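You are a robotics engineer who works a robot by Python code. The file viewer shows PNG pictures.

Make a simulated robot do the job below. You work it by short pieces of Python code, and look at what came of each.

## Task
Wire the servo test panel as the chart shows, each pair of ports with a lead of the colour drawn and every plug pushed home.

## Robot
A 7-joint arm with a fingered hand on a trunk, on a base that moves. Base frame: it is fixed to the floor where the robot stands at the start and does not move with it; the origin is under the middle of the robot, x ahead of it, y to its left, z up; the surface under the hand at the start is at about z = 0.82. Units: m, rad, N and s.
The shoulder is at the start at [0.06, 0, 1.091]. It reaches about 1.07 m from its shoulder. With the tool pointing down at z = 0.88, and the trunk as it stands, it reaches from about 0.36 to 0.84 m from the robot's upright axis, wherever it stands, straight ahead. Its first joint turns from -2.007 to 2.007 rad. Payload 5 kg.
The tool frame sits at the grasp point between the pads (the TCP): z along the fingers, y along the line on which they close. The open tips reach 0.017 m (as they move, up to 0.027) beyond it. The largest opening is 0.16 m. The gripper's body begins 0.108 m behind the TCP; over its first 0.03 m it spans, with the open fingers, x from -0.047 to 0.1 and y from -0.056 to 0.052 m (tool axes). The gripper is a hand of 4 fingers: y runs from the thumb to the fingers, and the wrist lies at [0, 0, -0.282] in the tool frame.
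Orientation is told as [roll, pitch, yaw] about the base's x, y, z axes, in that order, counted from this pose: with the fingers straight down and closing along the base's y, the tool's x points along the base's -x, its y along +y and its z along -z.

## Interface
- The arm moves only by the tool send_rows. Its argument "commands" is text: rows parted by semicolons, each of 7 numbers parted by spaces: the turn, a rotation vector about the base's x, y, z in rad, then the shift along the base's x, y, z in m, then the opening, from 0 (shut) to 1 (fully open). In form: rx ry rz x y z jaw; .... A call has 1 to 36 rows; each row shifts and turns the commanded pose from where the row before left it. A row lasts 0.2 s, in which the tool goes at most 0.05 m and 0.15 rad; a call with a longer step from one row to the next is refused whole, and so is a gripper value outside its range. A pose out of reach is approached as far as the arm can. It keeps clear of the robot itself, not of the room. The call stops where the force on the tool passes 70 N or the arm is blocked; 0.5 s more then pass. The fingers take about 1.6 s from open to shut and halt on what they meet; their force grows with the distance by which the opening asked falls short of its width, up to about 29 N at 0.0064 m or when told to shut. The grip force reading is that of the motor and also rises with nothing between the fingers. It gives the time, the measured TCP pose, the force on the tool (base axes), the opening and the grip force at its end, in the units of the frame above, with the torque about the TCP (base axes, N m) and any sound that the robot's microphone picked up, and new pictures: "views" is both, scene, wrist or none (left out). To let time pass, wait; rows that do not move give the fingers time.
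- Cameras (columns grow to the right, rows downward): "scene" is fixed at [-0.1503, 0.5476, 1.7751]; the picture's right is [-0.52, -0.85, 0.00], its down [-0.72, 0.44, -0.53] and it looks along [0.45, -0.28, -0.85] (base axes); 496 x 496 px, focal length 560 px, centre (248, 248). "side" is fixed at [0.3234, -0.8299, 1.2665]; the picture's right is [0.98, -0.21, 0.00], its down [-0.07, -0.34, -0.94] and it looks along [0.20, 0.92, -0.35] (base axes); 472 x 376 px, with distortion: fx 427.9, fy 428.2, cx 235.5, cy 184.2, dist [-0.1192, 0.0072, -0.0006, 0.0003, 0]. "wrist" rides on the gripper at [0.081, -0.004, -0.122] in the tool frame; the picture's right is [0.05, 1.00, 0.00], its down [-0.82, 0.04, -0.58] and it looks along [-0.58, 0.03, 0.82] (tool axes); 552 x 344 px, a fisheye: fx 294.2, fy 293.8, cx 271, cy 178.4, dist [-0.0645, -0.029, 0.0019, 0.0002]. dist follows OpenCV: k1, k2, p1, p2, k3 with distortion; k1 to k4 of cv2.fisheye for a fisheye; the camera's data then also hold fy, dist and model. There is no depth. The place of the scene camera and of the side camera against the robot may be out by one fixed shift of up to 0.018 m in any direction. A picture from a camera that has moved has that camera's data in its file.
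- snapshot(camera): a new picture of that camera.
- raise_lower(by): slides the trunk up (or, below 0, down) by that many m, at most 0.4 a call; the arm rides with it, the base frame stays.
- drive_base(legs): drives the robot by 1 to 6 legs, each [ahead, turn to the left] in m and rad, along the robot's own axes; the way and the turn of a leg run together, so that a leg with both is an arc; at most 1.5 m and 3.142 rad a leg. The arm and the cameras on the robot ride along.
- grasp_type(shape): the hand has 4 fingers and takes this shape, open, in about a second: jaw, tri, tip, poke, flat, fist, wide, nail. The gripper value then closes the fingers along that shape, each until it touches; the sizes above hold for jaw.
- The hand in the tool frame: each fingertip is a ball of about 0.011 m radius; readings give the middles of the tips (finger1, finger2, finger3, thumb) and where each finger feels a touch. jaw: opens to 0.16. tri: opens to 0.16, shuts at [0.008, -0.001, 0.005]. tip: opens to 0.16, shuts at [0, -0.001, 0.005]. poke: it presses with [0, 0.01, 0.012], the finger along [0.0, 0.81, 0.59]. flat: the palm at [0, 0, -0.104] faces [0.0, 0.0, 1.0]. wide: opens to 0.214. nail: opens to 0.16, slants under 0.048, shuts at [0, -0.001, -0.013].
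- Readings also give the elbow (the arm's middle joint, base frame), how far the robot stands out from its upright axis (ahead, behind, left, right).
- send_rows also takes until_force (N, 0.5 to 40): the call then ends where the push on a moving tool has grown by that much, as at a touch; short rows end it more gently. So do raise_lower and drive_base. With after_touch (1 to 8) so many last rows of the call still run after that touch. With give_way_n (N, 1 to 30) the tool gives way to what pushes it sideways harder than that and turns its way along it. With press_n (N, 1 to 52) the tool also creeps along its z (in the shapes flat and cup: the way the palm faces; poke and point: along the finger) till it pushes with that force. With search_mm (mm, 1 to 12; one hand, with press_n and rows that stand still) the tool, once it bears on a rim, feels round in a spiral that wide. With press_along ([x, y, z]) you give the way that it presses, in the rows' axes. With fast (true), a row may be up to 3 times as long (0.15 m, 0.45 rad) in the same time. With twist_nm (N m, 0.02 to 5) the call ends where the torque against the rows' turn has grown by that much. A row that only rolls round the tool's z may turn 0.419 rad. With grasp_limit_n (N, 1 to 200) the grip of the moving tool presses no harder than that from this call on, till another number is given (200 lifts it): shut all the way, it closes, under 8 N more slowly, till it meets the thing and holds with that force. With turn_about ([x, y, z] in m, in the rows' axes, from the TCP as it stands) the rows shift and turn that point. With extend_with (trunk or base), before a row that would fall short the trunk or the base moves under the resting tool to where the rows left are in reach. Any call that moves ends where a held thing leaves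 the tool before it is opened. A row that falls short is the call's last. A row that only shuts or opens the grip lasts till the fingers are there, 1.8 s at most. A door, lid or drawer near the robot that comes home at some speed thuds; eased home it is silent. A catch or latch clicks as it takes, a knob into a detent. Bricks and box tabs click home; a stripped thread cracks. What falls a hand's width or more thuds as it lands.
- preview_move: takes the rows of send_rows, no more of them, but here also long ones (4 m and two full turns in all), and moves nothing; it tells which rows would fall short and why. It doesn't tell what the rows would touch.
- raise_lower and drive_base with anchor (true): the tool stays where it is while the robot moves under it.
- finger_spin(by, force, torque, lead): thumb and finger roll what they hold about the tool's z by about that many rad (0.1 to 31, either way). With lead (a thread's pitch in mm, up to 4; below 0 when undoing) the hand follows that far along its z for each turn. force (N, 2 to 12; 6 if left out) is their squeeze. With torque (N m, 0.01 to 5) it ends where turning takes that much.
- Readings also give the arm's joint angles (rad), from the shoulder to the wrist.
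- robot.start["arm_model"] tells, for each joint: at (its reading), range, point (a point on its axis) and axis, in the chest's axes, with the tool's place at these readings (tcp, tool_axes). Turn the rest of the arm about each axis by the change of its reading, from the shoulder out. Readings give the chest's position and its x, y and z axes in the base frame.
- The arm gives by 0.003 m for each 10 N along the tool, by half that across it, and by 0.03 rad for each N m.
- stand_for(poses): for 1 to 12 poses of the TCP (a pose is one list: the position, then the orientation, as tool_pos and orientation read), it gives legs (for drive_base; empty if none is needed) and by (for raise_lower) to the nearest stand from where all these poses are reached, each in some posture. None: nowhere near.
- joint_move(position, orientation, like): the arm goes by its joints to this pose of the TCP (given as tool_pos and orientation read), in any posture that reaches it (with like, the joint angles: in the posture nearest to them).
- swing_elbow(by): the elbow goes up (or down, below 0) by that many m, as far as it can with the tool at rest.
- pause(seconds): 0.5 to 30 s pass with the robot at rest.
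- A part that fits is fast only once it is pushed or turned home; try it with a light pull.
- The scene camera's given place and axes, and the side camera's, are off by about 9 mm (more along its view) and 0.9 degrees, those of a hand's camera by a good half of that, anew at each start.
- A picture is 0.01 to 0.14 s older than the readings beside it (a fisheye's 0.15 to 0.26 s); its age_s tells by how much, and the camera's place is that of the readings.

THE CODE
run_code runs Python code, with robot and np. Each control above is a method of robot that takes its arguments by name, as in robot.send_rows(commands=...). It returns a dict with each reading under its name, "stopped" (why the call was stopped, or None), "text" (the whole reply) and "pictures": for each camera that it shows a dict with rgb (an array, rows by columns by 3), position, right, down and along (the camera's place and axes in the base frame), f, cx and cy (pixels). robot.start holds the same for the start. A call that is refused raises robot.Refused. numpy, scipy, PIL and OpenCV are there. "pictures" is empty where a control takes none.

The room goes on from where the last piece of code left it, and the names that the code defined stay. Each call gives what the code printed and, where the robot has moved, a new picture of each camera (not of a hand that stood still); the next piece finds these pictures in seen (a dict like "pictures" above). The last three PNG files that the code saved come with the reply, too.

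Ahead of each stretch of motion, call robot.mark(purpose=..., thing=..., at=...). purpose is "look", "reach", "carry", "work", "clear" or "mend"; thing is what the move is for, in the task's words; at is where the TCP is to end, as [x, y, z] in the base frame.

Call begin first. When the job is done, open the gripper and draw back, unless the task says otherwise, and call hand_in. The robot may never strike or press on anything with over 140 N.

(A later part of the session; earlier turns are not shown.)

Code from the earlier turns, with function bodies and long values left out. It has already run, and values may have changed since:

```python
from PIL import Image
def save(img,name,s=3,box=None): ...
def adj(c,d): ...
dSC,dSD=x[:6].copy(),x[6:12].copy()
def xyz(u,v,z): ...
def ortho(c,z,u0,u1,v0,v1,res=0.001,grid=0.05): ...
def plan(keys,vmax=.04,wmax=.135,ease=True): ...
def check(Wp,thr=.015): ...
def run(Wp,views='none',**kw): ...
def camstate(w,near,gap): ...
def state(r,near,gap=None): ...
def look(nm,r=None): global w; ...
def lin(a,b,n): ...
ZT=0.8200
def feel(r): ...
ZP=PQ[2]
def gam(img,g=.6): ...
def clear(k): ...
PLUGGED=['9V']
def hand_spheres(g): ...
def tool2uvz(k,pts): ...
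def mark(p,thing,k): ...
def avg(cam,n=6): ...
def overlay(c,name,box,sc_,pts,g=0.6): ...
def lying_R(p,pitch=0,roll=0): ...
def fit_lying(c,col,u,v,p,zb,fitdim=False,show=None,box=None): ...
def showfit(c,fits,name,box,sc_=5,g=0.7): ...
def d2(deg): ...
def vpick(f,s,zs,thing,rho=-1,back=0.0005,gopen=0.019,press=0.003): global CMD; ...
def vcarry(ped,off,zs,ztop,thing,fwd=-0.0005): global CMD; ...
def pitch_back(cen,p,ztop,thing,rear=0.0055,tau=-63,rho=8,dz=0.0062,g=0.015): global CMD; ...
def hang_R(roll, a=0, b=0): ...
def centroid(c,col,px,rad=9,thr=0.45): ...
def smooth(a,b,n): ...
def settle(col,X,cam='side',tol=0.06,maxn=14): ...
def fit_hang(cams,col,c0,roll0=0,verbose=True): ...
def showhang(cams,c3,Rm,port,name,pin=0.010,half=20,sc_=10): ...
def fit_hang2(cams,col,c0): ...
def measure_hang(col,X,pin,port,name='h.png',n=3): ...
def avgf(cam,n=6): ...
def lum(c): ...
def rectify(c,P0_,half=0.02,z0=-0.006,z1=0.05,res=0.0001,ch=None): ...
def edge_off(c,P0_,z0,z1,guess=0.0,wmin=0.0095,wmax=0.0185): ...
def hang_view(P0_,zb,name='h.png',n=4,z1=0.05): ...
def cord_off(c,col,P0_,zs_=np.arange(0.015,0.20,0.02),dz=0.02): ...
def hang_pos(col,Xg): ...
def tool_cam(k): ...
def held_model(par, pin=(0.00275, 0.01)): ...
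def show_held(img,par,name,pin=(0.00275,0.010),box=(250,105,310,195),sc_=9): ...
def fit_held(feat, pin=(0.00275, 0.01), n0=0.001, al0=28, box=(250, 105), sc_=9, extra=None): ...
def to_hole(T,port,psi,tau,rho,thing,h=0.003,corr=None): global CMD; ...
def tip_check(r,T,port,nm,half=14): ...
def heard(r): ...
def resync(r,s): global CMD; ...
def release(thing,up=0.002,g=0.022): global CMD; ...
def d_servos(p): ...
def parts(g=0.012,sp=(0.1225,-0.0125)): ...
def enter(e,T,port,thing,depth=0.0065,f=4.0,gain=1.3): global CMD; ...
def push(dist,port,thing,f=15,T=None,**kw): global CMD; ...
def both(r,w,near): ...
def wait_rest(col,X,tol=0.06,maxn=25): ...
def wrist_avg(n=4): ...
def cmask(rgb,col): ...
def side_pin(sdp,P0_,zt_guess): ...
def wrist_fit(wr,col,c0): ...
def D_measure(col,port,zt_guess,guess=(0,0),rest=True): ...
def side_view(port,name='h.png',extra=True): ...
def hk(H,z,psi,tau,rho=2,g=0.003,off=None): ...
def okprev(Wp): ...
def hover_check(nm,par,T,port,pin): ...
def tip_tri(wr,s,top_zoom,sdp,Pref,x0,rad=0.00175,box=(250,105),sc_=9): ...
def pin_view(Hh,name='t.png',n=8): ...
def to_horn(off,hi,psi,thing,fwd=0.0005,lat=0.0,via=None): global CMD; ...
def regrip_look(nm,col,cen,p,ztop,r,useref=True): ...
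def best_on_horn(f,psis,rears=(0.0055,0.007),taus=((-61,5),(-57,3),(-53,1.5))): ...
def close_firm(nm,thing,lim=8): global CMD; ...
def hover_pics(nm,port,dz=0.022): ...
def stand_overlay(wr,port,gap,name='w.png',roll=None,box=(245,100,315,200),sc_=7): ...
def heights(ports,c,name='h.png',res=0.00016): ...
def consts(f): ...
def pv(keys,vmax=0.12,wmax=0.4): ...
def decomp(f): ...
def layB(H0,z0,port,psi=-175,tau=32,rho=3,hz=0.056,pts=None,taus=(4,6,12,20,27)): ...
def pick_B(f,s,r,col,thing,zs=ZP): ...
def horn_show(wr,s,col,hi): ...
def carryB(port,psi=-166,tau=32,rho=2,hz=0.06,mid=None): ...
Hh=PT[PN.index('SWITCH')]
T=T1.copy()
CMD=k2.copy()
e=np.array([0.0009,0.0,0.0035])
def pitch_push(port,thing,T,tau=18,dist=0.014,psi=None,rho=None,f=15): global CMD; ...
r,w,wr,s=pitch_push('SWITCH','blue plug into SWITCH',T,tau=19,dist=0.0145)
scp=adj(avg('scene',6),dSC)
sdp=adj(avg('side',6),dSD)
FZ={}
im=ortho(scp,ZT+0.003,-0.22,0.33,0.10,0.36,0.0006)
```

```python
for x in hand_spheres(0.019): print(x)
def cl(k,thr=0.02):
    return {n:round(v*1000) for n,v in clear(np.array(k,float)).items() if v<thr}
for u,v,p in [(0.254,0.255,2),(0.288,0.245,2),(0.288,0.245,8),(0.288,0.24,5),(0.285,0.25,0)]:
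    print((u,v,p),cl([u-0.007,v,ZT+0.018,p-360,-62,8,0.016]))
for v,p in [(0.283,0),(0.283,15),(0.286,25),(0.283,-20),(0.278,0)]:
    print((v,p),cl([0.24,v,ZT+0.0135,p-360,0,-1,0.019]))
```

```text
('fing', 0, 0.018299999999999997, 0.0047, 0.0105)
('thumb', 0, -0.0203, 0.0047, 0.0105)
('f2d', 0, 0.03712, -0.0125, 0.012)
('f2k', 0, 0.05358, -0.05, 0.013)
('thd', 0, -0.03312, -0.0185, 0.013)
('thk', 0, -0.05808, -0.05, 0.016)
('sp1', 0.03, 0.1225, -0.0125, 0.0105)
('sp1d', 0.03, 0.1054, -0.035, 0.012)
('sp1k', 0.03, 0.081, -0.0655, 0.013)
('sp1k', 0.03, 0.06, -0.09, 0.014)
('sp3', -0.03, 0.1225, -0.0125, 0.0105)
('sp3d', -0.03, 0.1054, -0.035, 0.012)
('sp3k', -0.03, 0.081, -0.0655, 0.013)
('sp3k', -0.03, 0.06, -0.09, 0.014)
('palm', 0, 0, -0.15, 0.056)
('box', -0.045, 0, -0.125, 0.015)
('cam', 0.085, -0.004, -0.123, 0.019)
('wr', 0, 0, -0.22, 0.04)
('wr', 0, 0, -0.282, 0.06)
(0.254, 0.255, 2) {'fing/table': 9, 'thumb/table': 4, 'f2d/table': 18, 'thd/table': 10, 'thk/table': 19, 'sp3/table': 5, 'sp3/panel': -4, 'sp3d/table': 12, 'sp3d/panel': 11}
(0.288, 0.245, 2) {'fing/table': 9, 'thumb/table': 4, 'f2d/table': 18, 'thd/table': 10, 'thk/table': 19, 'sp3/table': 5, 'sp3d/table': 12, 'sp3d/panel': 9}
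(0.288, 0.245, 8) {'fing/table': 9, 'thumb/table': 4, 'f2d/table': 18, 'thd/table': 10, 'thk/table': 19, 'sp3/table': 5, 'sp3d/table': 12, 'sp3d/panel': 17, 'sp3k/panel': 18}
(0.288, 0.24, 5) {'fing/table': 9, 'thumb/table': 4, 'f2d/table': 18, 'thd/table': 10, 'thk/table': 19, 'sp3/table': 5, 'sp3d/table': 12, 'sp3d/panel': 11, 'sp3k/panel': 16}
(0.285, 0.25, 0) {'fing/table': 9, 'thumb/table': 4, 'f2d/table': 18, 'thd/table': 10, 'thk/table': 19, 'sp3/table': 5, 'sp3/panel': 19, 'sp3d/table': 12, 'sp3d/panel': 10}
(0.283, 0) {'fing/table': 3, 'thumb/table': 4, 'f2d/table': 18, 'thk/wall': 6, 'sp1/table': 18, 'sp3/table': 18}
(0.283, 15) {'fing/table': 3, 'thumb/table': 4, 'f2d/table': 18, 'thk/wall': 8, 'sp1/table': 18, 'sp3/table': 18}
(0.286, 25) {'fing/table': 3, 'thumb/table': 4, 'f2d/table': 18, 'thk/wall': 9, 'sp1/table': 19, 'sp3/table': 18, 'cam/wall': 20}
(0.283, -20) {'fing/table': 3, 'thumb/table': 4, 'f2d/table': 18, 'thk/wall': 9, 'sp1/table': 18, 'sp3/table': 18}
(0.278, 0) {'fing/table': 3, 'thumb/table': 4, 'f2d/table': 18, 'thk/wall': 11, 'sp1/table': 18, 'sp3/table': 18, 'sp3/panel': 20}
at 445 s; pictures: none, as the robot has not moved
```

```python
kc=release('blue plug in SWITCH',up=0.003,g=0.022)
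a=FZ['o4']
kh=np.array([a[0],a[1],ZT+0.05,a[2]-360,0,-1,0.02])
ks=[CMD.copy(),kc,np.array([-0.005,-0.055,ZP+0.085,-175,12,2,0.022]),np.array([0.09,0.06,ZP+0.135,-255,2,0,0.022]),np.array([0.225,0.215,ZT+0.135,-342,0,-1,0.02]),kh]
Wp=plan(ks,vmax=0.04,wmax=0.14)
check(Wp); ok=okprev(Wp); print(ok)
if ok:
    mark('reach','orange plug that serves as a rest',kh)
    r=run(list(Wp)+[kh],views='wrist'); CMD=kh.copy(); feel(r)
    w=look('o4',r); s=camstate(w,CMD[3],CMD[6]); print(s,state(r,CMD[3]))
    FW={}
    for nm,col in [('o4','orange'),('o3','orange'),('o5','orange'),('b2','blue')]:
        FW[nm],er=fit_lying(w,col,*FZ[nm][:3],ZT); print(nm,FW[nm][:3],round(er,2))
    showfit(w,[[xyz(f_[0],f_[1],ZT+0.006),lying_R(f_[2])] for f_ in FW.values()],'w.png',(150,70,420,205),4)
    sdp=adj(avgf('side',6),dSD)
    Image.fromarray(heights(['INB','OUT','MOTOR','SWITCH','LAMP','6V'],sdp)).save('h.png')
```

```text
t=446.8 uvz=[ 0.028  -0.0624  0.8788] F(uvz)=[-0.4 -0.3  0.4] gap=0.0218 gf=0.1 q=[-0.54  0.17  0.46  2.48 -0.96  0.7   0.47] stop=None
rows 28 tight: {'fing/panel': (8, 0), 'fing/SWITCH': (1, 0), 'thumb/panel': (6, 0), 'thumb/ctrl': (5, 0), 'thumb/SWITCH': (6, 0), 'thd/ctrl': (5, 0)}
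every row is in reach
True
t=453.1 uvz=[0.251  0.2526 0.8763] F(uvz)=[ 0.5 -0.9 -0.7] gap=0.0211 gf=0.0 q=[-0.5   0.94 -0.12  1.08 -0.24  1.31  2.32] stop=None
['moment: [-0.02, -0.02, 0.03]', 'fingertips: [[0.0307, 0.1221, -0.0132], [-0.0002, 0.0221, 0.0055], [-0.0306, 0.1257, -0.0154], [-0.0006, -0.022, 0.0038]]', "joints allow a turn about the tool's z of: [1.745, -5.585]"]
[   0.255     0.2525    0.8718 -357.9855   -0.0318   -1.3754    0.02  ] [   0.2522    0.2526    0.8713 -358.024    -0.0573   -1.3751    0.0211]
o4 [0.255  0.2531 4.1715] 0.13
o3 [0.2417 0.1761 3.3357] 0.28
o5 [ 0.2454  0.2913 -1.7718] 0.33
b2 [0.259  0.3169 0.1952] 0.1
at 453 s; pictures: scene, wrist, side, w.png, h.png
```

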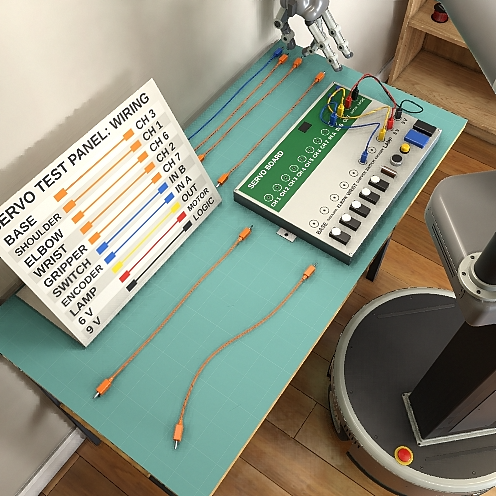

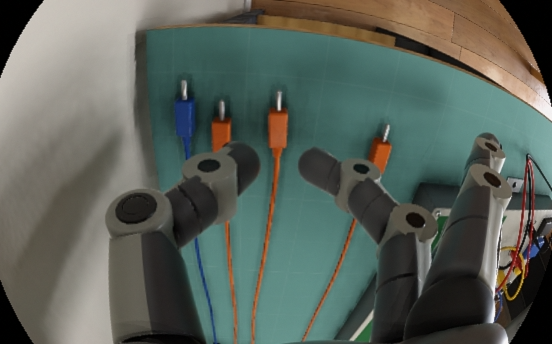

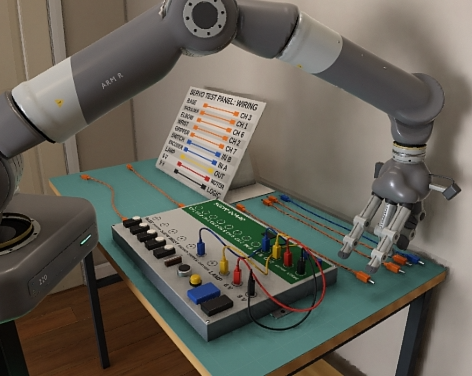

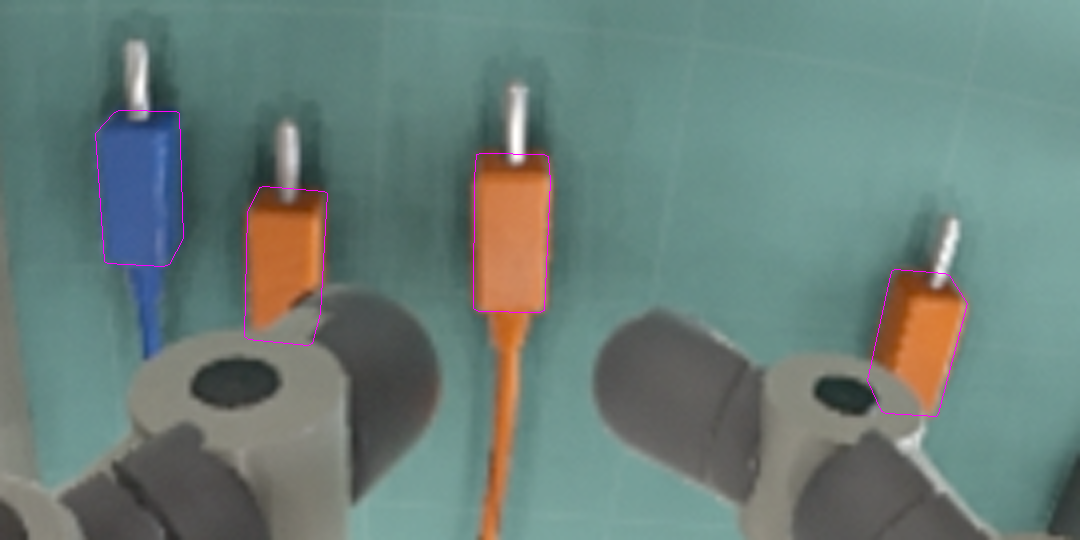

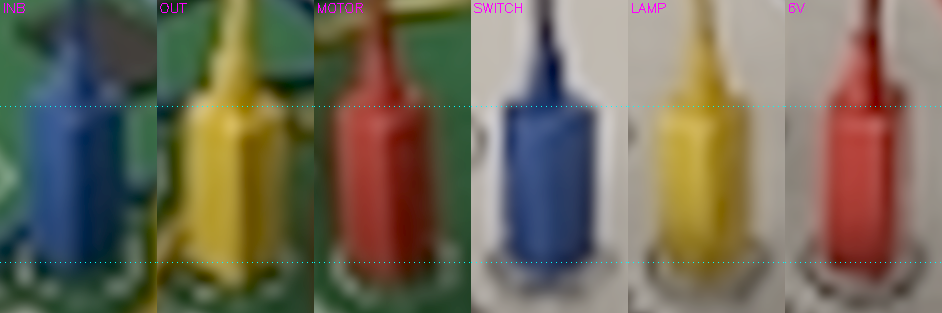

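```python
dC=CMD[:2]-s[:2]
FC={k_:np.array([f_[0]+dC[0],f_[1]+dC[1],f_[2]]) for k_,f_ in FW.items()}; print(FC)
thing='orange plug that serves as a rest'
r=vpick(FW['o4'],s,ZT,thing,back=-0.0005,gopen=0.0175,press=0.0032)
if 0.009<r['finger_gap']<0.014 and r['grasp_force']>2.5:
    k1=CMD.copy(); k1[2]+=0.006; k1[0]+=0.002
    k2=CMD.copy(); k2[:2]=(0.270,0.247); k2[2]=ZT+0.018
    k3=CMD.copy(); k3[:2]=(0.288,0.2425); k3[2]=ZT+0.0155; k3[3]=-358
    k4=k3.copy(); k4[2]=ZT+0.0122
    k5=k4.copy(); k5[6]=0.019
    k6=k5.copy(); k6[2]=ZT+0.04; k6[0]-=0.004
    kh=np.array([0.232,0.283,ZT+0.046,-340,0,-1,0.019])
    Wp=list(plan([CMD,k1,k2,k3,k4],vmax=0.010,wmax=0.1))+[k4]
    mark('carry',thing,k4)
    r=run(Wp,views='wrist',grasp_limit_n=4); CMD=k4.copy(); feel(r)
    w=look('o4c',r); save(gam(w['rgb'],0.8),'w.png',5,(210,85,350,205))
```

```text
{'o4': array([0.2519, 0.2531, 4.1715]), 'o3': array([0.2385, 0.1761, 3.3357]), 'o5': array([ 0.2423,  0.2913, -1.7718]), 'b2': array([0.2559, 0.3169, 0.1952])}
t=455.4 uvz=[0.2533 0.2539 0.8382] F(uvz)=[0.4 0.8 2.9] gap=0.0120 gf=3.7 q=[-0.48  0.99 -0.09  1.09 -0.25  1.23  2.33] stop=None
['moment: [0.09, -0.1, 0.0]', 'fingertips: [[0.0301, 0.1155, -0.0071], [0.0003, 0.0152, 0.0049], [-0.0297, 0.1148, -0.0067], [0.0006, -0.0164, 0.0039]]', 'touch: [-, [0.0, 0.0057, 0.0067], -, [-0.0011, -0.013, 0.0128]]', "joints allow a turn about the tool's z of: [1.396, -5.585]"]
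t=457.3 uvz=[0.2889 0.2414 0.8381] F(uvz)=[ 0.9 -0.   1.5] gap=0.0118 gf=3.9 q=[-0.44  1.   -0.1   1.07 -0.24  1.24  2.3 ] stop=None
['moment: [0.0, -0.01, 0.02]', 'fingertips: [[0.0297, 0.106, -0.0021], [0.0003, 0.0152, 0.0049], [-0.0299, 0.1059, -0.0006], [0.0007, -0.0172, 0.0028]]', 'touch: [-, [-0.0004, 0.006, 0.0054], -, [-0.0004, -0.0102, 0.0105]]', "joints allow a turn about the tool's z of: [1.396, -5.585]"]
at 457 s; pictures: scene, wrist, side, w.png
```

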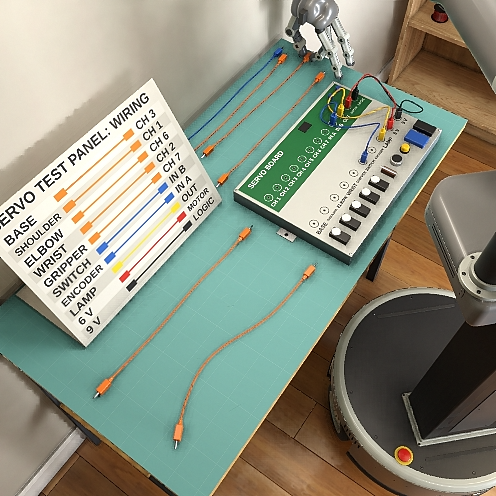

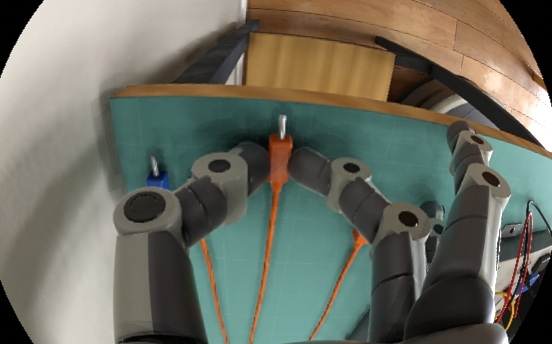

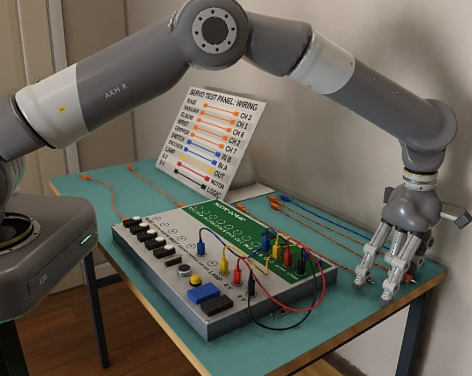

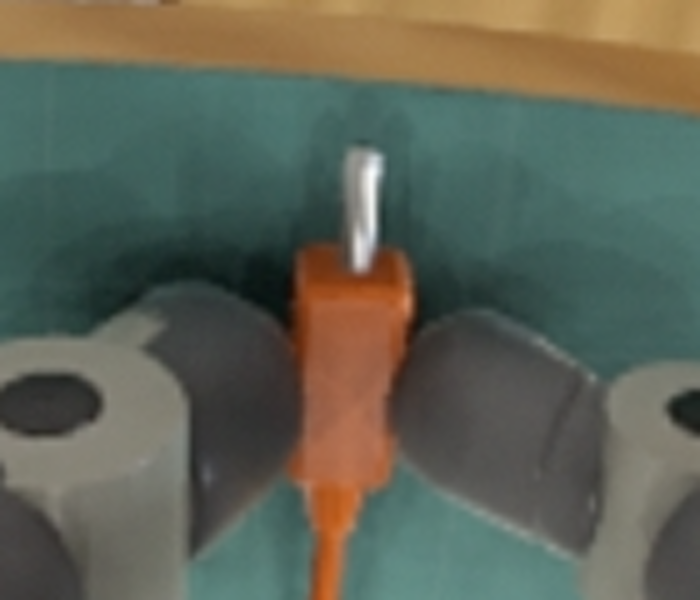

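```python
k5=CMD.copy(); k5[6]=0.019; k5[2]+=0.001
k6=k5.copy(); k6[2]=ZT+0.036; k6[0]-=0.006; k6[1]+=0.004
kh=np.array([0.242,0.2865,ZT+0.036,-335,0,-1,0.019])
km=(k6+kh)/2; km[2]=ZT+0.042
Wp=[CMD.copy()]+list(plan([k5,k6,km,kh],vmax=0.018,wmax=0.12))+[kh]
check(Wp); ok=okprev(Wp); print(ok)
if ok:
    mark('reach','orange lead for GRIPPER, first plug',kh)
    r=run(Wp,views='wrist'); CMD=kh.copy(); feel(r)
    w=look('o5',r); s=camstate(w,CMD[3],CMD[6]); print(s,state(r,CMD[3]))
    FW={}
    for nm,col,g0 in [('o4','orange',(0.288,0.243,3)),('o5','orange',FC['o5']),('b2','blue',FC['b2'])]:
        FW[nm],er=fit_lying(w,col,*g0,ZT); print(nm,FW[nm][:3],round(er,2),'in CMD',FW[nm][:2]+CMD[:2]-s[:2])
    showfit(w,[[xyz(f_[0],f_[1],ZT+0.006),lying_R(f_[2])] for f_ in FW.values()],'w.png',(170,50,400,205),4)
```

```text
rows 9 tight: {'fing/table': (2, 0), 'thumb/table': (2, 0), 'thk/wall': (8, 8), 'sp1/table': (2, 0), 'sp3/table': (1, 0)}
every row is in reach
True
t=459.6 uvz=[0.2443 0.2834 0.8616] F(uvz)=[  3.1 -10.6   0.1] gap=0.0178 gf=0.1 q=[-0.47  1.04 -0.04  0.92 -0.33  1.37  1.96] stop=None
['moment: [0.47, -0.47, 0.04]', 'fingertips: [[0.0299, 0.1245, -0.015], [-0.0001, 0.0185, 0.0058], [-0.0298, 0.1213, -0.0112], [0.0002, -0.0201, 0.0045]]', 'touch: [-, -, -, [0.006, -0.0696, -0.0496]]', "joints allow a turn about the tool's z of: [1.571, -5.236]"]
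[   0.2461    0.2825    0.8574 -335.2778   -0.2601   -1.8823    0.019 ] [   0.2454    0.2839    0.8566 -335.4395   -0.344    -1.8907    0.0178]
o4 [ 0.2888  0.2416 -1.7156] 0.11 in CMD [0.2847 0.2455]
o5 [0.2444 0.2915 6.2983] 0.27 in CMD [0.2403 0.2954]
b2 [ 0.2572  0.3153 -0.2758] 0.13 in CMD [0.2531 0.3193]
at 460 s; pictures: scene, wrist, side, w.png
```

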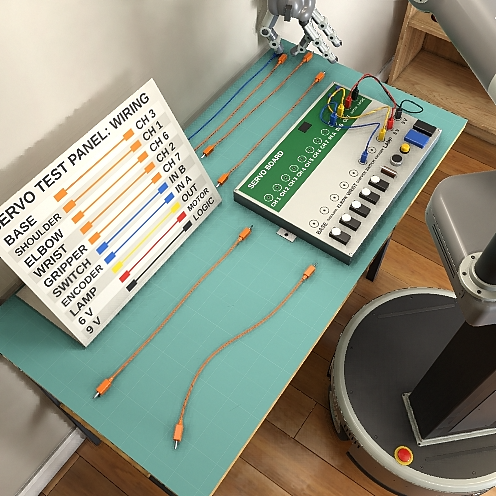

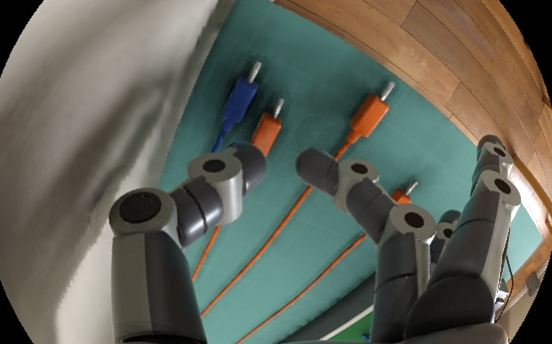

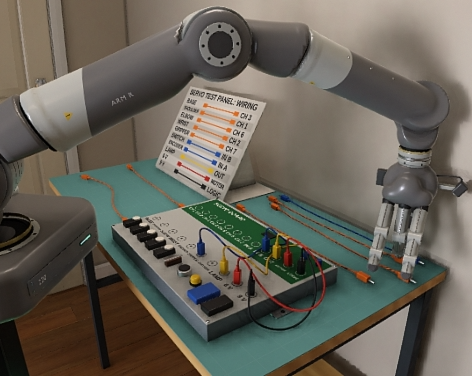

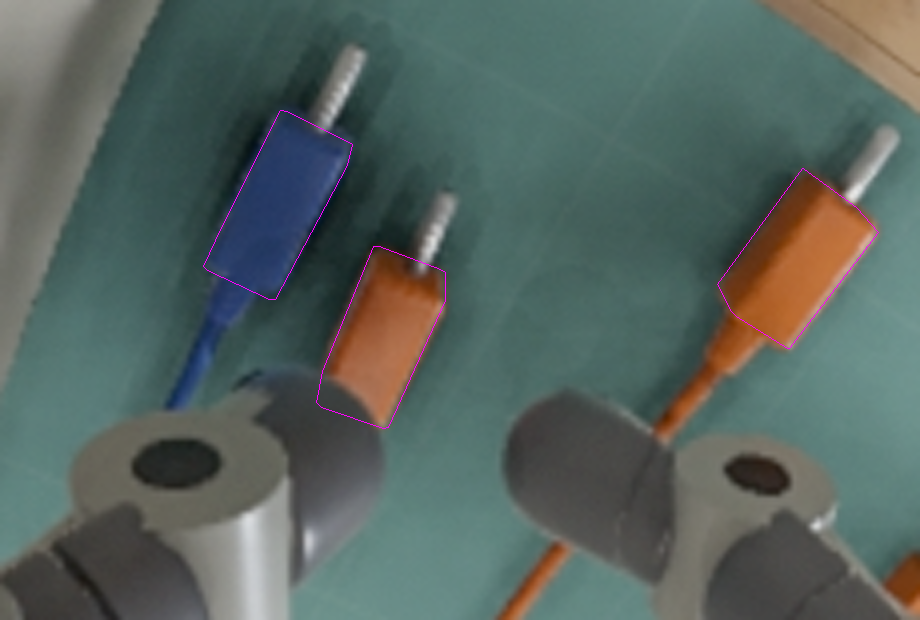

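```python
def sph(k):
    hs=hand_spheres(k[6]); P=tool2uvz(np.array(k,float),[h[1:4] for h in hs])
    return [(h[0],p_,h[4]) for h,p_ in zip(hs,P)]
st=state(r,CMD[3])
print('contact',tool2uvz(st,[[0.006,-0.0696,-0.0496]]), [(n,round(p_[1]+r_,4)) for n,p_,r_ in sph(st) if p_[1]+r_>0.33])
VW=0.3475
def wallgap(k):
    return min((round((VW-p_[1]-r_)*1000,1),n) for n,p_,r_ in sph(k))
clear.__code__=clear.__code__.replace(co_consts=tuple(0.350 if c==0.362 else c for c in clear.__code__.co_consts))
def key_thumb(u,v,h,psi,tau,rho,g):
    k=np.array([0,0,0,psi,tau,rho,g],float); th=[p_ for n,p_,r_ in sph(k) if n=='thumb'][0]
    k[:3]=np.array([u,v,ZT+h])-th; return k
for psi,tau,rho in [(-410,8,0),(-415,10,0),(-415,12,1),(-420,10,1),(-405,12,-1)]:
    k=key_thumb(0.233,0.3068,0.0155,psi,tau,rho,0.017); print(np.round(k,4),wallgap(k),cl(k,0.016))
k=key_thumb(0.233,0.3068,0.0155,-415,11,0,0.017)
kb=CMD.copy(); kb[1]=0.272; kb[2]+=0.004
print(pv([CMD.copy(),kb,k],vmax=0.02,wmax=0.13))
k=key_thumb(0.25,0.3335,0.0155,-428,22,2,0.012); print(np.round(k,4),wallgap(k),cl(k,0.016))
print(pv([CMD.copy(),kb,k],vmax=0.02,wmax=0.13))
```

```text
contact [[0.2212 0.3476 0.9135]] [('thk', np.float64(0.3503)), ('palm', np.float64(0.3346)), ('cam', np.float64(0.3374)), ('wr', np.float64(0.3343))]
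[   0.2188    0.2934    0.835  -410.        8.        0.        0.017 ] (np.float64(6.0), 'thk') {'fing/table': 5, 'thumb/table': 5, 'thk/wall': 8}
[   0.2177    0.2947    0.835  -415.       10.        0.        0.017 ] (np.float64(10.6), 'thk') {'fing/table': 5, 'thumb/table': 5, 'thk/wall': 13}
[   0.2177    0.2947    0.8353 -415.       12.        1.        0.017 ] (np.float64(11.6), 'thk') {'fing/table': 6, 'thumb/table': 5, 'thk/wall': 14}
[   0.2167    0.2961    0.8353 -420.       10.        1.        0.017 ] (np.float64(13.4), 'thk') {'fing/table': 6, 'thumb/table': 5, 'thk/wall': 16}
[   0.22      0.2922    0.8346 -405.       12.       -1.        0.017 ] (np.float64(6.4), 'thk') {'fing/table': 4, 'thumb/table': 5, 'thk/wall': 9, 'sp1/table': 13}
every row is in reach
(13, 'every row is in reach\nfingertips at the last pose, as now bent (base frame): [[0.68, -0.103, 0.849], [0.788, -0.131, 0.834], [0.715, -0.054, 0.856], [0.82, -0.152, 0.836]]')
[   0.2346    0.3262    0.8354 -428.       22.        2.        0.012 ] (np.float64(1.7), 'thk') {'fing/table': 6, 'thumb/table': 5, 'thumb/wall': 6, 'thd/wall': 6, 'thk/wall': 4, 'sp1/table': 15, 'box/wall': 12}
every row is in reach
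(15, 'every row is in reach\nfingertips at the last pose, as now bent (base frame): [[0.727, -0.081, 0.848], [0.826, -0.131, 0.836], [0.771, -0.044, 0.866], [0.853, -0.159, 0.836]]')
at 460 s; pictures: scene, wrist, side
```

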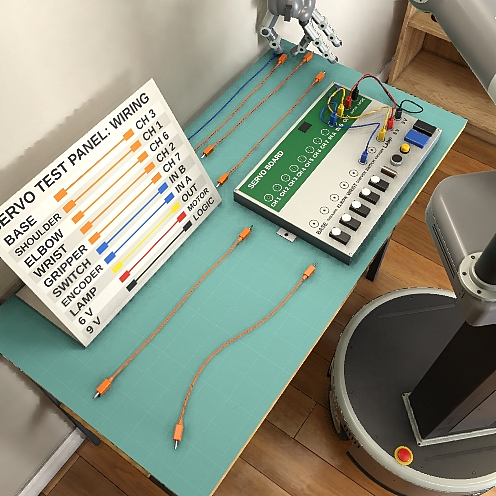

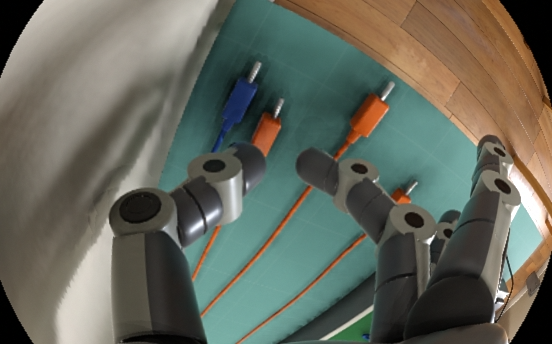

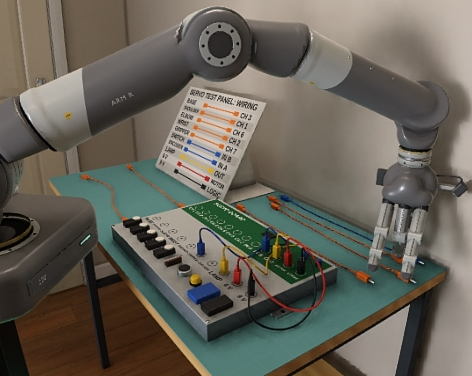

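```python
ke=key_thumb(0.233,0.3068,0.0155,-413,9,0,0.017)
kh=ke.copy(); kh[2]+=0.02
kb=CMD.copy(); kb[1]=0.272; kb[2]+=0.002; kb[3]=-340
km=np.array([0.230,0.271,ZT+0.04,-378,4,-0.5,0.018])
Wp=list(plan([CMD.copy(),kb,km,kh],vmax=0.012,wmax=0.13))+[kh]
print([wallgap(k)[0] for k in Wp]); ok=okprev(Wp); print(ok)
if ok:
    mark('mend','orange lead for GRIPPER, first plug',kh)
    r=run(Wp,views='wrist'); CMD=kh.copy(); feel(r)
    w=look('o5',r); s=camstate(w,CMD[3],CMD[6]); print(s,state(r,CMD[3]),CMD)
    FW={}
    for nm,col,g0 in [('o4','orange',(0.288,0.243,0)),('o5','orange',FC['o5']),('b2','blue',FC['b2'])]:
        FW[nm],er=fit_lying(w,col,*g0,ZT); print(nm,FW[nm][:3],round(er,2),'in CMD',FW[nm][:2]+CMD[:2]-s[:2])
    showfit(w,[[xyz(f_[0],f_[1],ZT+0.006),lying_R(f_[2])] for f_ in FW.values()],'w.png',(170,40,400,205),4)
```

```text
[np.float64(-6.4), np.float64(-1.3), np.float64(5.6), np.float64(3.9), np.float64(3.0), np.float64(3.1), np.float64(4.3), np.float64(6.5), np.float64(8.5), np.float64(9.2), np.float64(9.1), np.float64(8.7), np.float64(8.6), np.float64(8.6), np.float64(8.6)]
every row is in reach
True
t=462.9 uvz=[0.2207 0.2955 0.8594] F(uvz)=[-0.   0.2  0. ] gap=0.0172 gf=0.1 q=[-0.74  1.07 -0.61  1.02  0.35  1.36  3.01] stop=None
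['moment: [0.01, 0.03, -0.02]', 'fingertips: [[0.0297, 0.1228, -0.013], [0.0005, 0.0192, 0.007], [-0.0297, 0.1234, -0.0137], [-0.0005, -0.0215, 0.0043]]', "joints allow a turn about the tool's z of: [0.175, -6.283]"]
[   0.2179    0.2942    0.8553 -413.0854    8.8661    0.086     0.017 ] [   0.2208    0.2951    0.8543 -413.1439    8.8236    0.        0.0172] [   0.2181    0.2942    0.855  -413.        9.        0.        0.017 ]
o4 [ 0.2859  0.2421 -2.2686] 0.09 in CMD [0.2861 0.242 ]
o5 [0.2423 0.2923 6.244 ] 0.13 in CMD [0.2425 0.2923]
b2 [0.2564 0.316  0.1488] 0.1 in CMD [0.2566 0.3159]
at 463 s; pictures: scene, wrist, side, w.png
```

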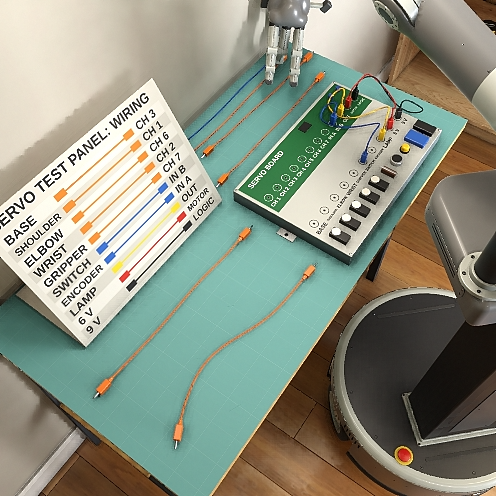

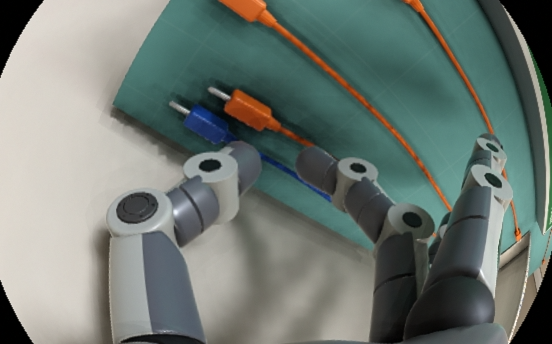

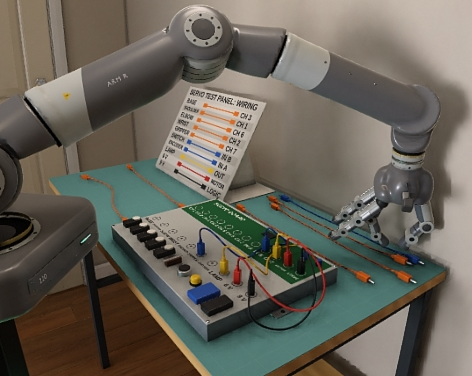

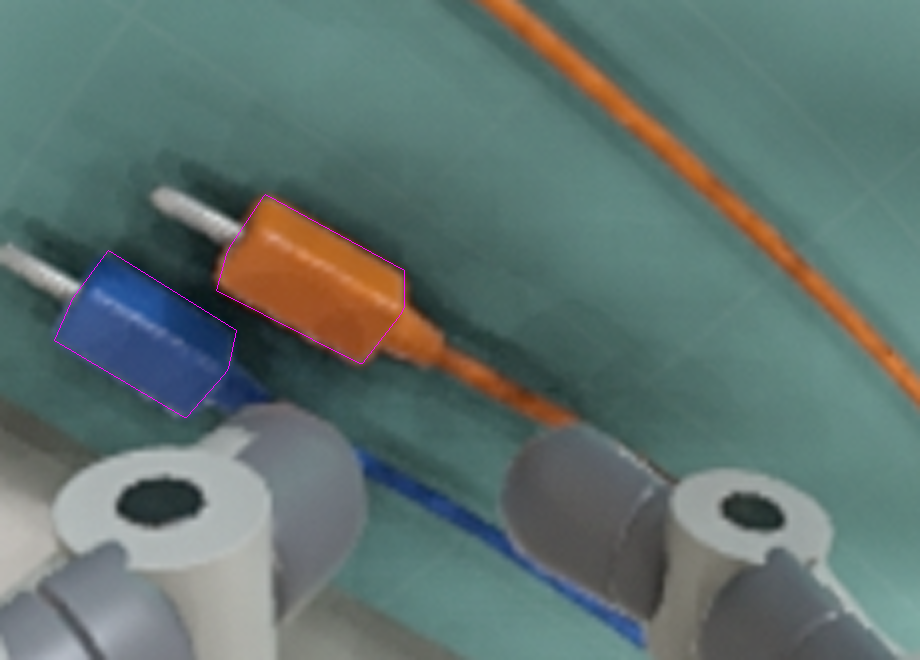

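```python
g=0.017
ka=key_thumb(0.2297,0.3062,0.0155,-413,9,0,g)
kb=key_thumb(0.2315,0.299,0.0148,-412,8.5,0,g)
kc_=key_thumb(0.239,0.290,0.0148,-409,7,0,g)
kd=key_thumb(0.242,0.2835,0.0148,-405,6,0,g)
k0=ka.copy(); k0[2]+=0.008
Wp=list(plan([CMD.copy(),k0,ka],vmax=0.006,wmax=0.1))+list(plan([ka,kb,kc_,kd],vmax=0.005,wmax=0.1))[1:]
print(min(wallgap(k) for k in Wp)); ok=okprev(Wp); print(ok)
if ok:
    mark('work','orange plug, drawn away from the wall',kd)
    r=run(Wp,views='wrist',until_force=7); feel(r)
    CMD=kd.copy()
    w=look('o5',r); s=camstate(w,CMD[3],CMD[6]); print(s,state(r,CMD[3]),CMD)
    save(gam(w['rgb'],0.8),'w.png',4,(170,40,400,205))
```

```text
(np.float64(8.6), 'thk')
every row is in reach
True
t=466.1 uvz=[0.2305 0.2695 0.8408] F(uvz)=[0.2 1.1 0.2] gap=0.0169 gf=0.1 q=[-0.76  1.08 -0.66  1.09  0.36  1.35  2.84] stop=None
['moment: [0.01, -0.01, -0.01]', 'fingertips: [[0.0297, 0.1228, -0.013], [0.0005, 0.0192, 0.007], [-0.0301, 0.125, -0.0153], [-0.0011, -0.0216, 0.0037]]', "joints allow a turn about the tool's z of: [0.524, -6.283]"]
[   0.2293    0.269     0.8355 -405.3993    5.9779   -0.1271    0.017 ] [   0.2308    0.2689    0.8357 -405.4783    6.0161   -0.114     0.0169] [   0.229     0.2689    0.8344 -405.        6.        0.        0.017 ]
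at 466 s; pictures: scene, wrist, side, w.png
```

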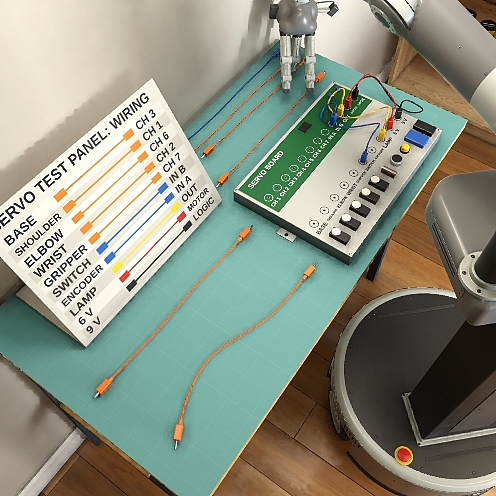

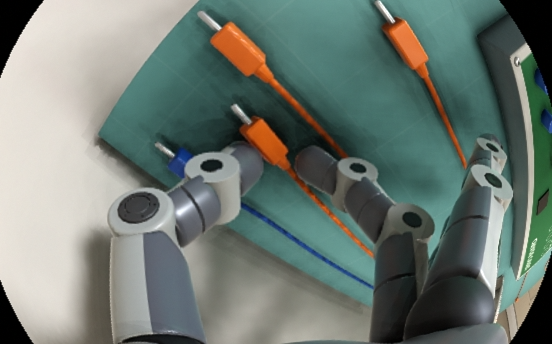

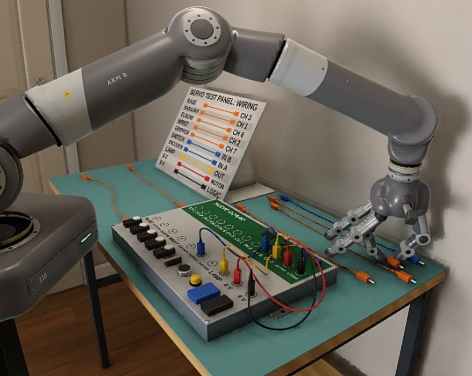

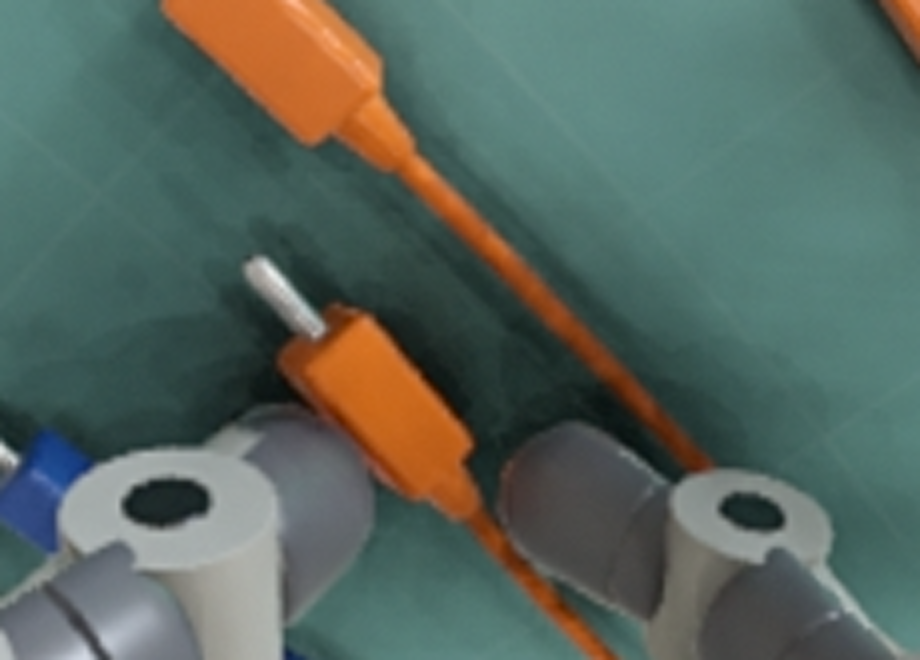

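```python
f,er=fit_lying(w,'orange',0.243,0.268,-5,ZT); print(f,er)
fp,er=fit_lying(w,'orange',0.286,0.242,-2,ZT); print(fp,er)
dC=CMD[:2]-s[:2]
kh=np.array([f[0]+dC[0],f[1]+dC[1],ZT+0.032,f[2]-360,0,-1,0.019])
km=(CMD+kh)/2; km[2]=ZT+0.027; km[1]+=0.001
Wp=list(plan([CMD.copy(),km,kh],vmax=0.012,wmax=0.13))+[kh]
print([wallgap(k)[0] for k in Wp]); ok=okprev(Wp); print(ok)
if ok and min(wallgap(k)[0] for k in Wp)>1.5 and er<0.2:
    mark('reach','orange lead for GRIPPER, first plug',kh)
    r=run(Wp,views='wrist'); CMD=kh.copy(); feel(r)
    w=look('o5',r); s=camstate(w,CMD[3],CMD[6]); print(s,state(r,CMD[3]),CMD)
    f,er=fit_lying(w,'orange',*f[:3],ZT); print(f,er)
    fp,er=fit_lying(w,'orange',*fp[:3],ZT); print(fp,er)
    showfit(w,[[xyz(f_[0],f_[1],ZT+0.006),lying_R(f_[2])] for f_ in (f,fp)],'w.png',(170,40,400,205),4)
```

```text
[ 0.2408  0.2682 -6.0869  0.024   0.012 ] 0.1965712754691429
[ 0.2884  0.2412 -1.418   0.024   0.012 ] 0.11399994105372599
[np.float64(25.0), np.float64(21.8), np.float64(16.1), np.float64(11.6), np.float64(8.4), np.float64(6.7), np.float64(6.3), np.float64(6.3), np.float64(6.3)]
every row is in reach
True
t=468.2 uvz=[0.2409 0.2674 0.857 ] F(uvz)=[ 0.5 -0.3  0.6] gap=0.0187 gf=0.1 q=[-0.72  1.06 -0.56  1.03  0.15  1.37  2.28] stop=None
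['moment: [0.01, 0.0, -0.03]', 'fingertips: [[0.0297, 0.1228, -0.013], [-0.0004, 0.0194, 0.0066], [-0.0301, 0.125, -0.0153], [0.0006, -0.0219, 0.0044]]', "joints allow a turn about the tool's z of: [1.222, -5.76]"]
[   0.2428    0.269     0.8533 -366.4192   -0.0056   -1.3996    0.019 ] [   0.2421    0.2672    0.852  -366.5068    0.0573   -1.6043    0.0187] [   0.2406    0.2681    0.852  -366.0869    0.       -1.        0.019 ]
[ 0.2442  0.2718 -7.6231  0.024   0.012 ] 0.1252414899834971
[ 0.2893  0.2427 -1.6623  0.024   0.012 ] 0.11815652169010049
at 468 s; pictures: scene, wrist, side, w.png
```

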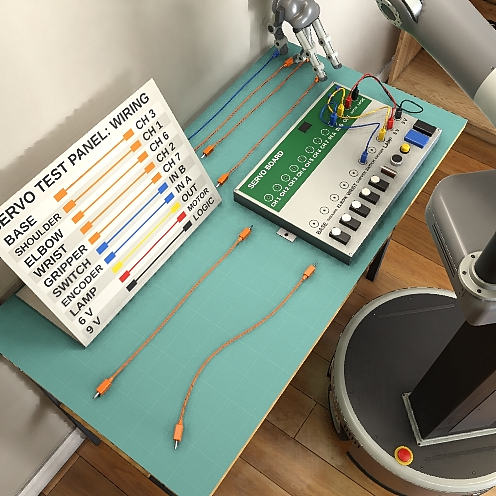

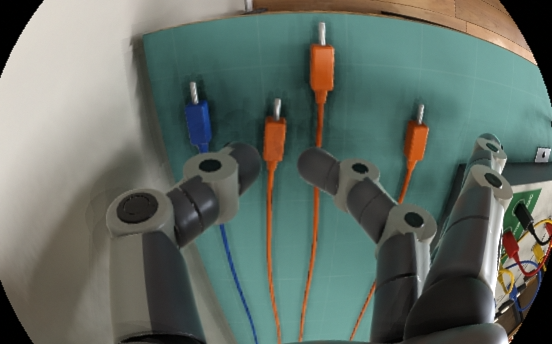

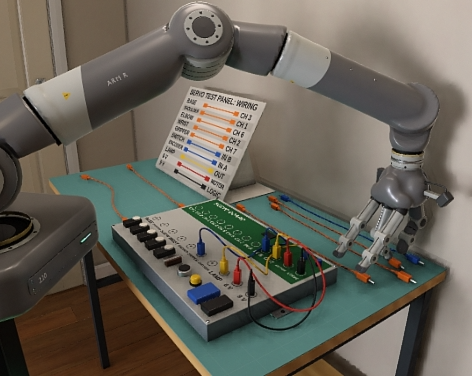

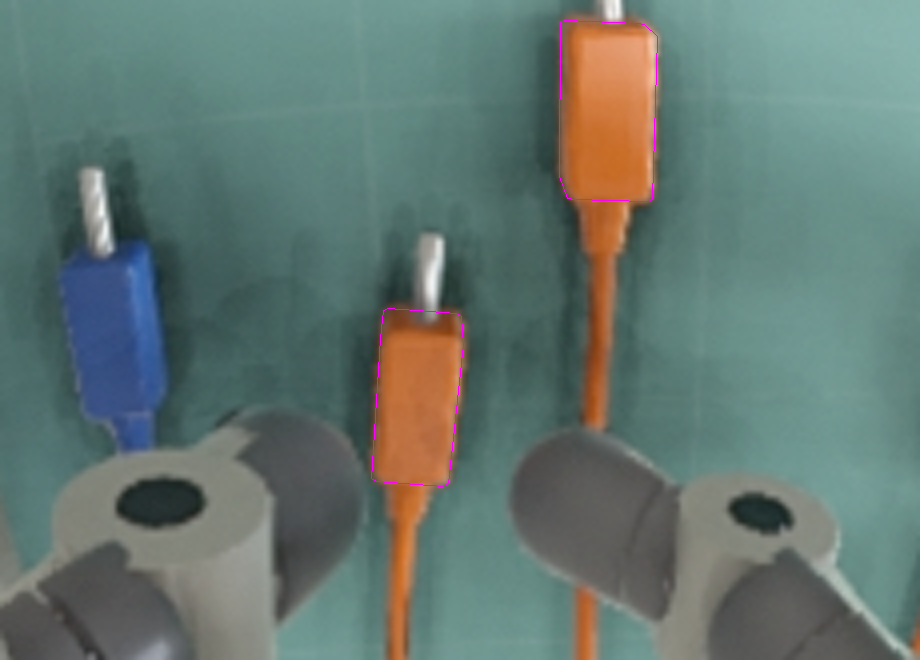

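```python
thing='orange lead for GRIPPER, first plug'
dC=CMD[:2]-s[:2]
ped=np.array([fp[0]+dC[0],fp[1]+dC[1],fp[2]]); print('ped',ped)
def pick_A(f,s,col,thing,zs=ZT,gopen=0.018):
    r=vpick(f,s,zs,thing,back=-0.0005,press=0.0032,gopen=gopen)
    w=look('g',r); s=camstate(w,CMD[3],CMD[6]); print(s,state(r,CMD[3]),CMD)
    fg,er=fit_lying(w,col,s[0],s[1],f[2],s[2]-0.0135); print(fg,er)
    off=np.array([(fg[:2]-s[:2])@d2(s[3]),(fg[:2]-s[:2])@d2(s[3]+90),(fg[2]-s[3]+180)%360-180]); print('off',off)
    showfit(w,[[xyz(fg[0],fg[1],s[2]-0.0135+0.006),lying_R(fg[2])]],'w.png',(210,95,350,205),5)
    return r,off,w,s
r,off,w,s=pick_A(f,s,'orange',thing)
fp2,er=fit_lying(w,'orange',*fp[:3],ZT); print(fp2,er,fp2[:2]+CMD[:2]-s[:2])
```

```text
ped [ 0.2871  0.2417 -1.6623]
t=470.6 uvz=[0.2433 0.2723 0.8392] F(uvz)=[-0.3  0.2  2.7] gap=0.0118 gf=4.1 q=[-0.72  1.09 -0.56  1.01  0.17  1.35  2.31] stop=None
['moment: [0.02, -0.06, 0.0]', 'fingertips: [[0.0294, 0.1091, -0.0009], [-0.0005, 0.0157, 0.0046], [-0.03, 0.1084, -0.0014], [0.0002, -0.0169, 0.0043]]', 'touch: [-, [-0.0001, 0.0065, 0.0064], -, [-0.0008, -0.0128, 0.013]]', "joints allow a turn about the tool's z of: [1.047, -5.76]"]
[   0.245     0.2725    0.8337 -367.6307    0.0481   -1.6248    0.007 ] [   0.2445    0.2721    0.8342 -367.5955    0.0573   -1.7189    0.0118] [   0.2424    0.2708    0.8305 -367.6231    0.       -1.        0.007 ]
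[ 0.2444  0.2723 -7.2689  0.024   0.012 ] 0.19344227866404878
off [-0.0006 -0.0003  0.3618]
[ 0.2891  0.243  -1.6768  0.024   0.012 ] 0.1325818421184197 [0.2865 0.2413]
at 471 s; pictures: scene, wrist, side, w.png
```

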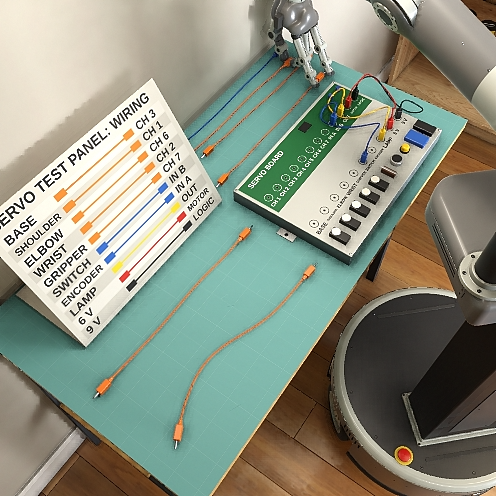

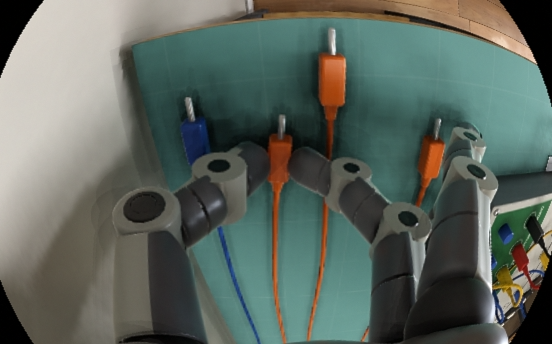

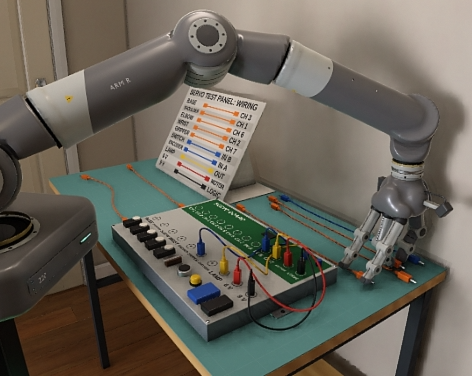

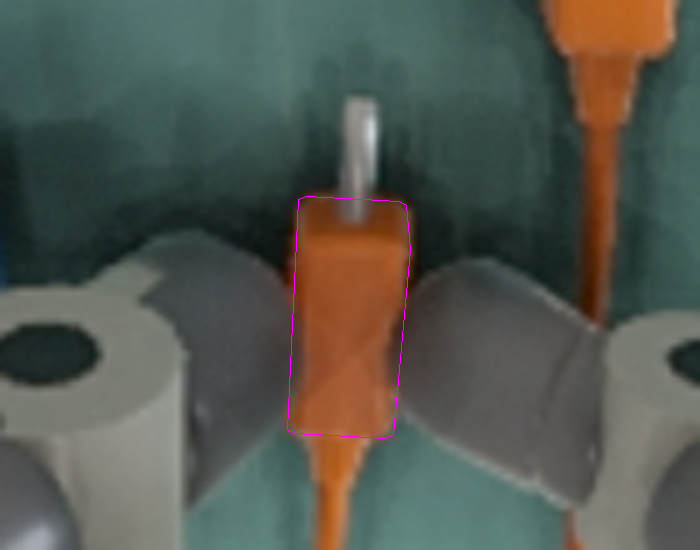

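```python
def ped_show(r,col,pedfit):
    w=look('c',r); s=camstate(w,CMD[3],CMD[6]); print(s,state(r,CMD[3]),CMD)
    fc,er=fit_lying(w,col,s[0],s[1],s[3],s[2]-0.0135); print(fc,er)
    showfit(w,[[xyz(fc[0],fc[1],s[2]-0.0135+0.006),lying_R(fc[2])],[xyz(pedfit[0],pedfit[1],ZT+0.006),lying_R(pedfit[2])]],'w.png',(210,85,350,205),6)
    save(gam(w['rgb'],0.8),'w2.png',9,(245,90,315,175))
    return w,s,fc
r=vcarry(ped,off,ZT,ZT+0.012,thing,fwd=0.002)
w,s,fc=ped_show(r,'orange',fp2)
```

```text
8
t=472.5 uvz=[0.2898 0.2425 0.8547] F(uvz)=[ 0.1 -0.6 -0.4] gap=0.0117 gf=4.1 q=[-0.65  1.04 -0.55  1.06  0.14  1.35  2.14] stop=None
['moment: [-0.02, 0.02, 0.01]', 'fingertips: [[0.0294, 0.1091, -0.0009], [-0.0005, 0.0157, 0.0046], [-0.03, 0.1084, -0.0014], [0.0002, -0.0169, 0.0043]]', 'touch: [-, [-0.0001, 0.0067, 0.0059], -, [0.0, -0.0065, 0.0062]]', "joints allow a turn about the tool's z of: [1.396, -5.585]"]
[   0.2911    0.2425    0.8512 -362.6109   -0.2295   -1.1923    0.007 ] [   0.291     0.2424    0.8497 -362.6018   -0.3439   -1.2032    0.0117] [   0.2897    0.2419    0.8497 -362.0241    0.       -1.        0.007 ]
[   0.2918    0.2425 -362.0393    0.024     0.012 ] 0.2591201160080762
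at 473 s; pictures: scene, wrist, side, w.png, w2.png
```

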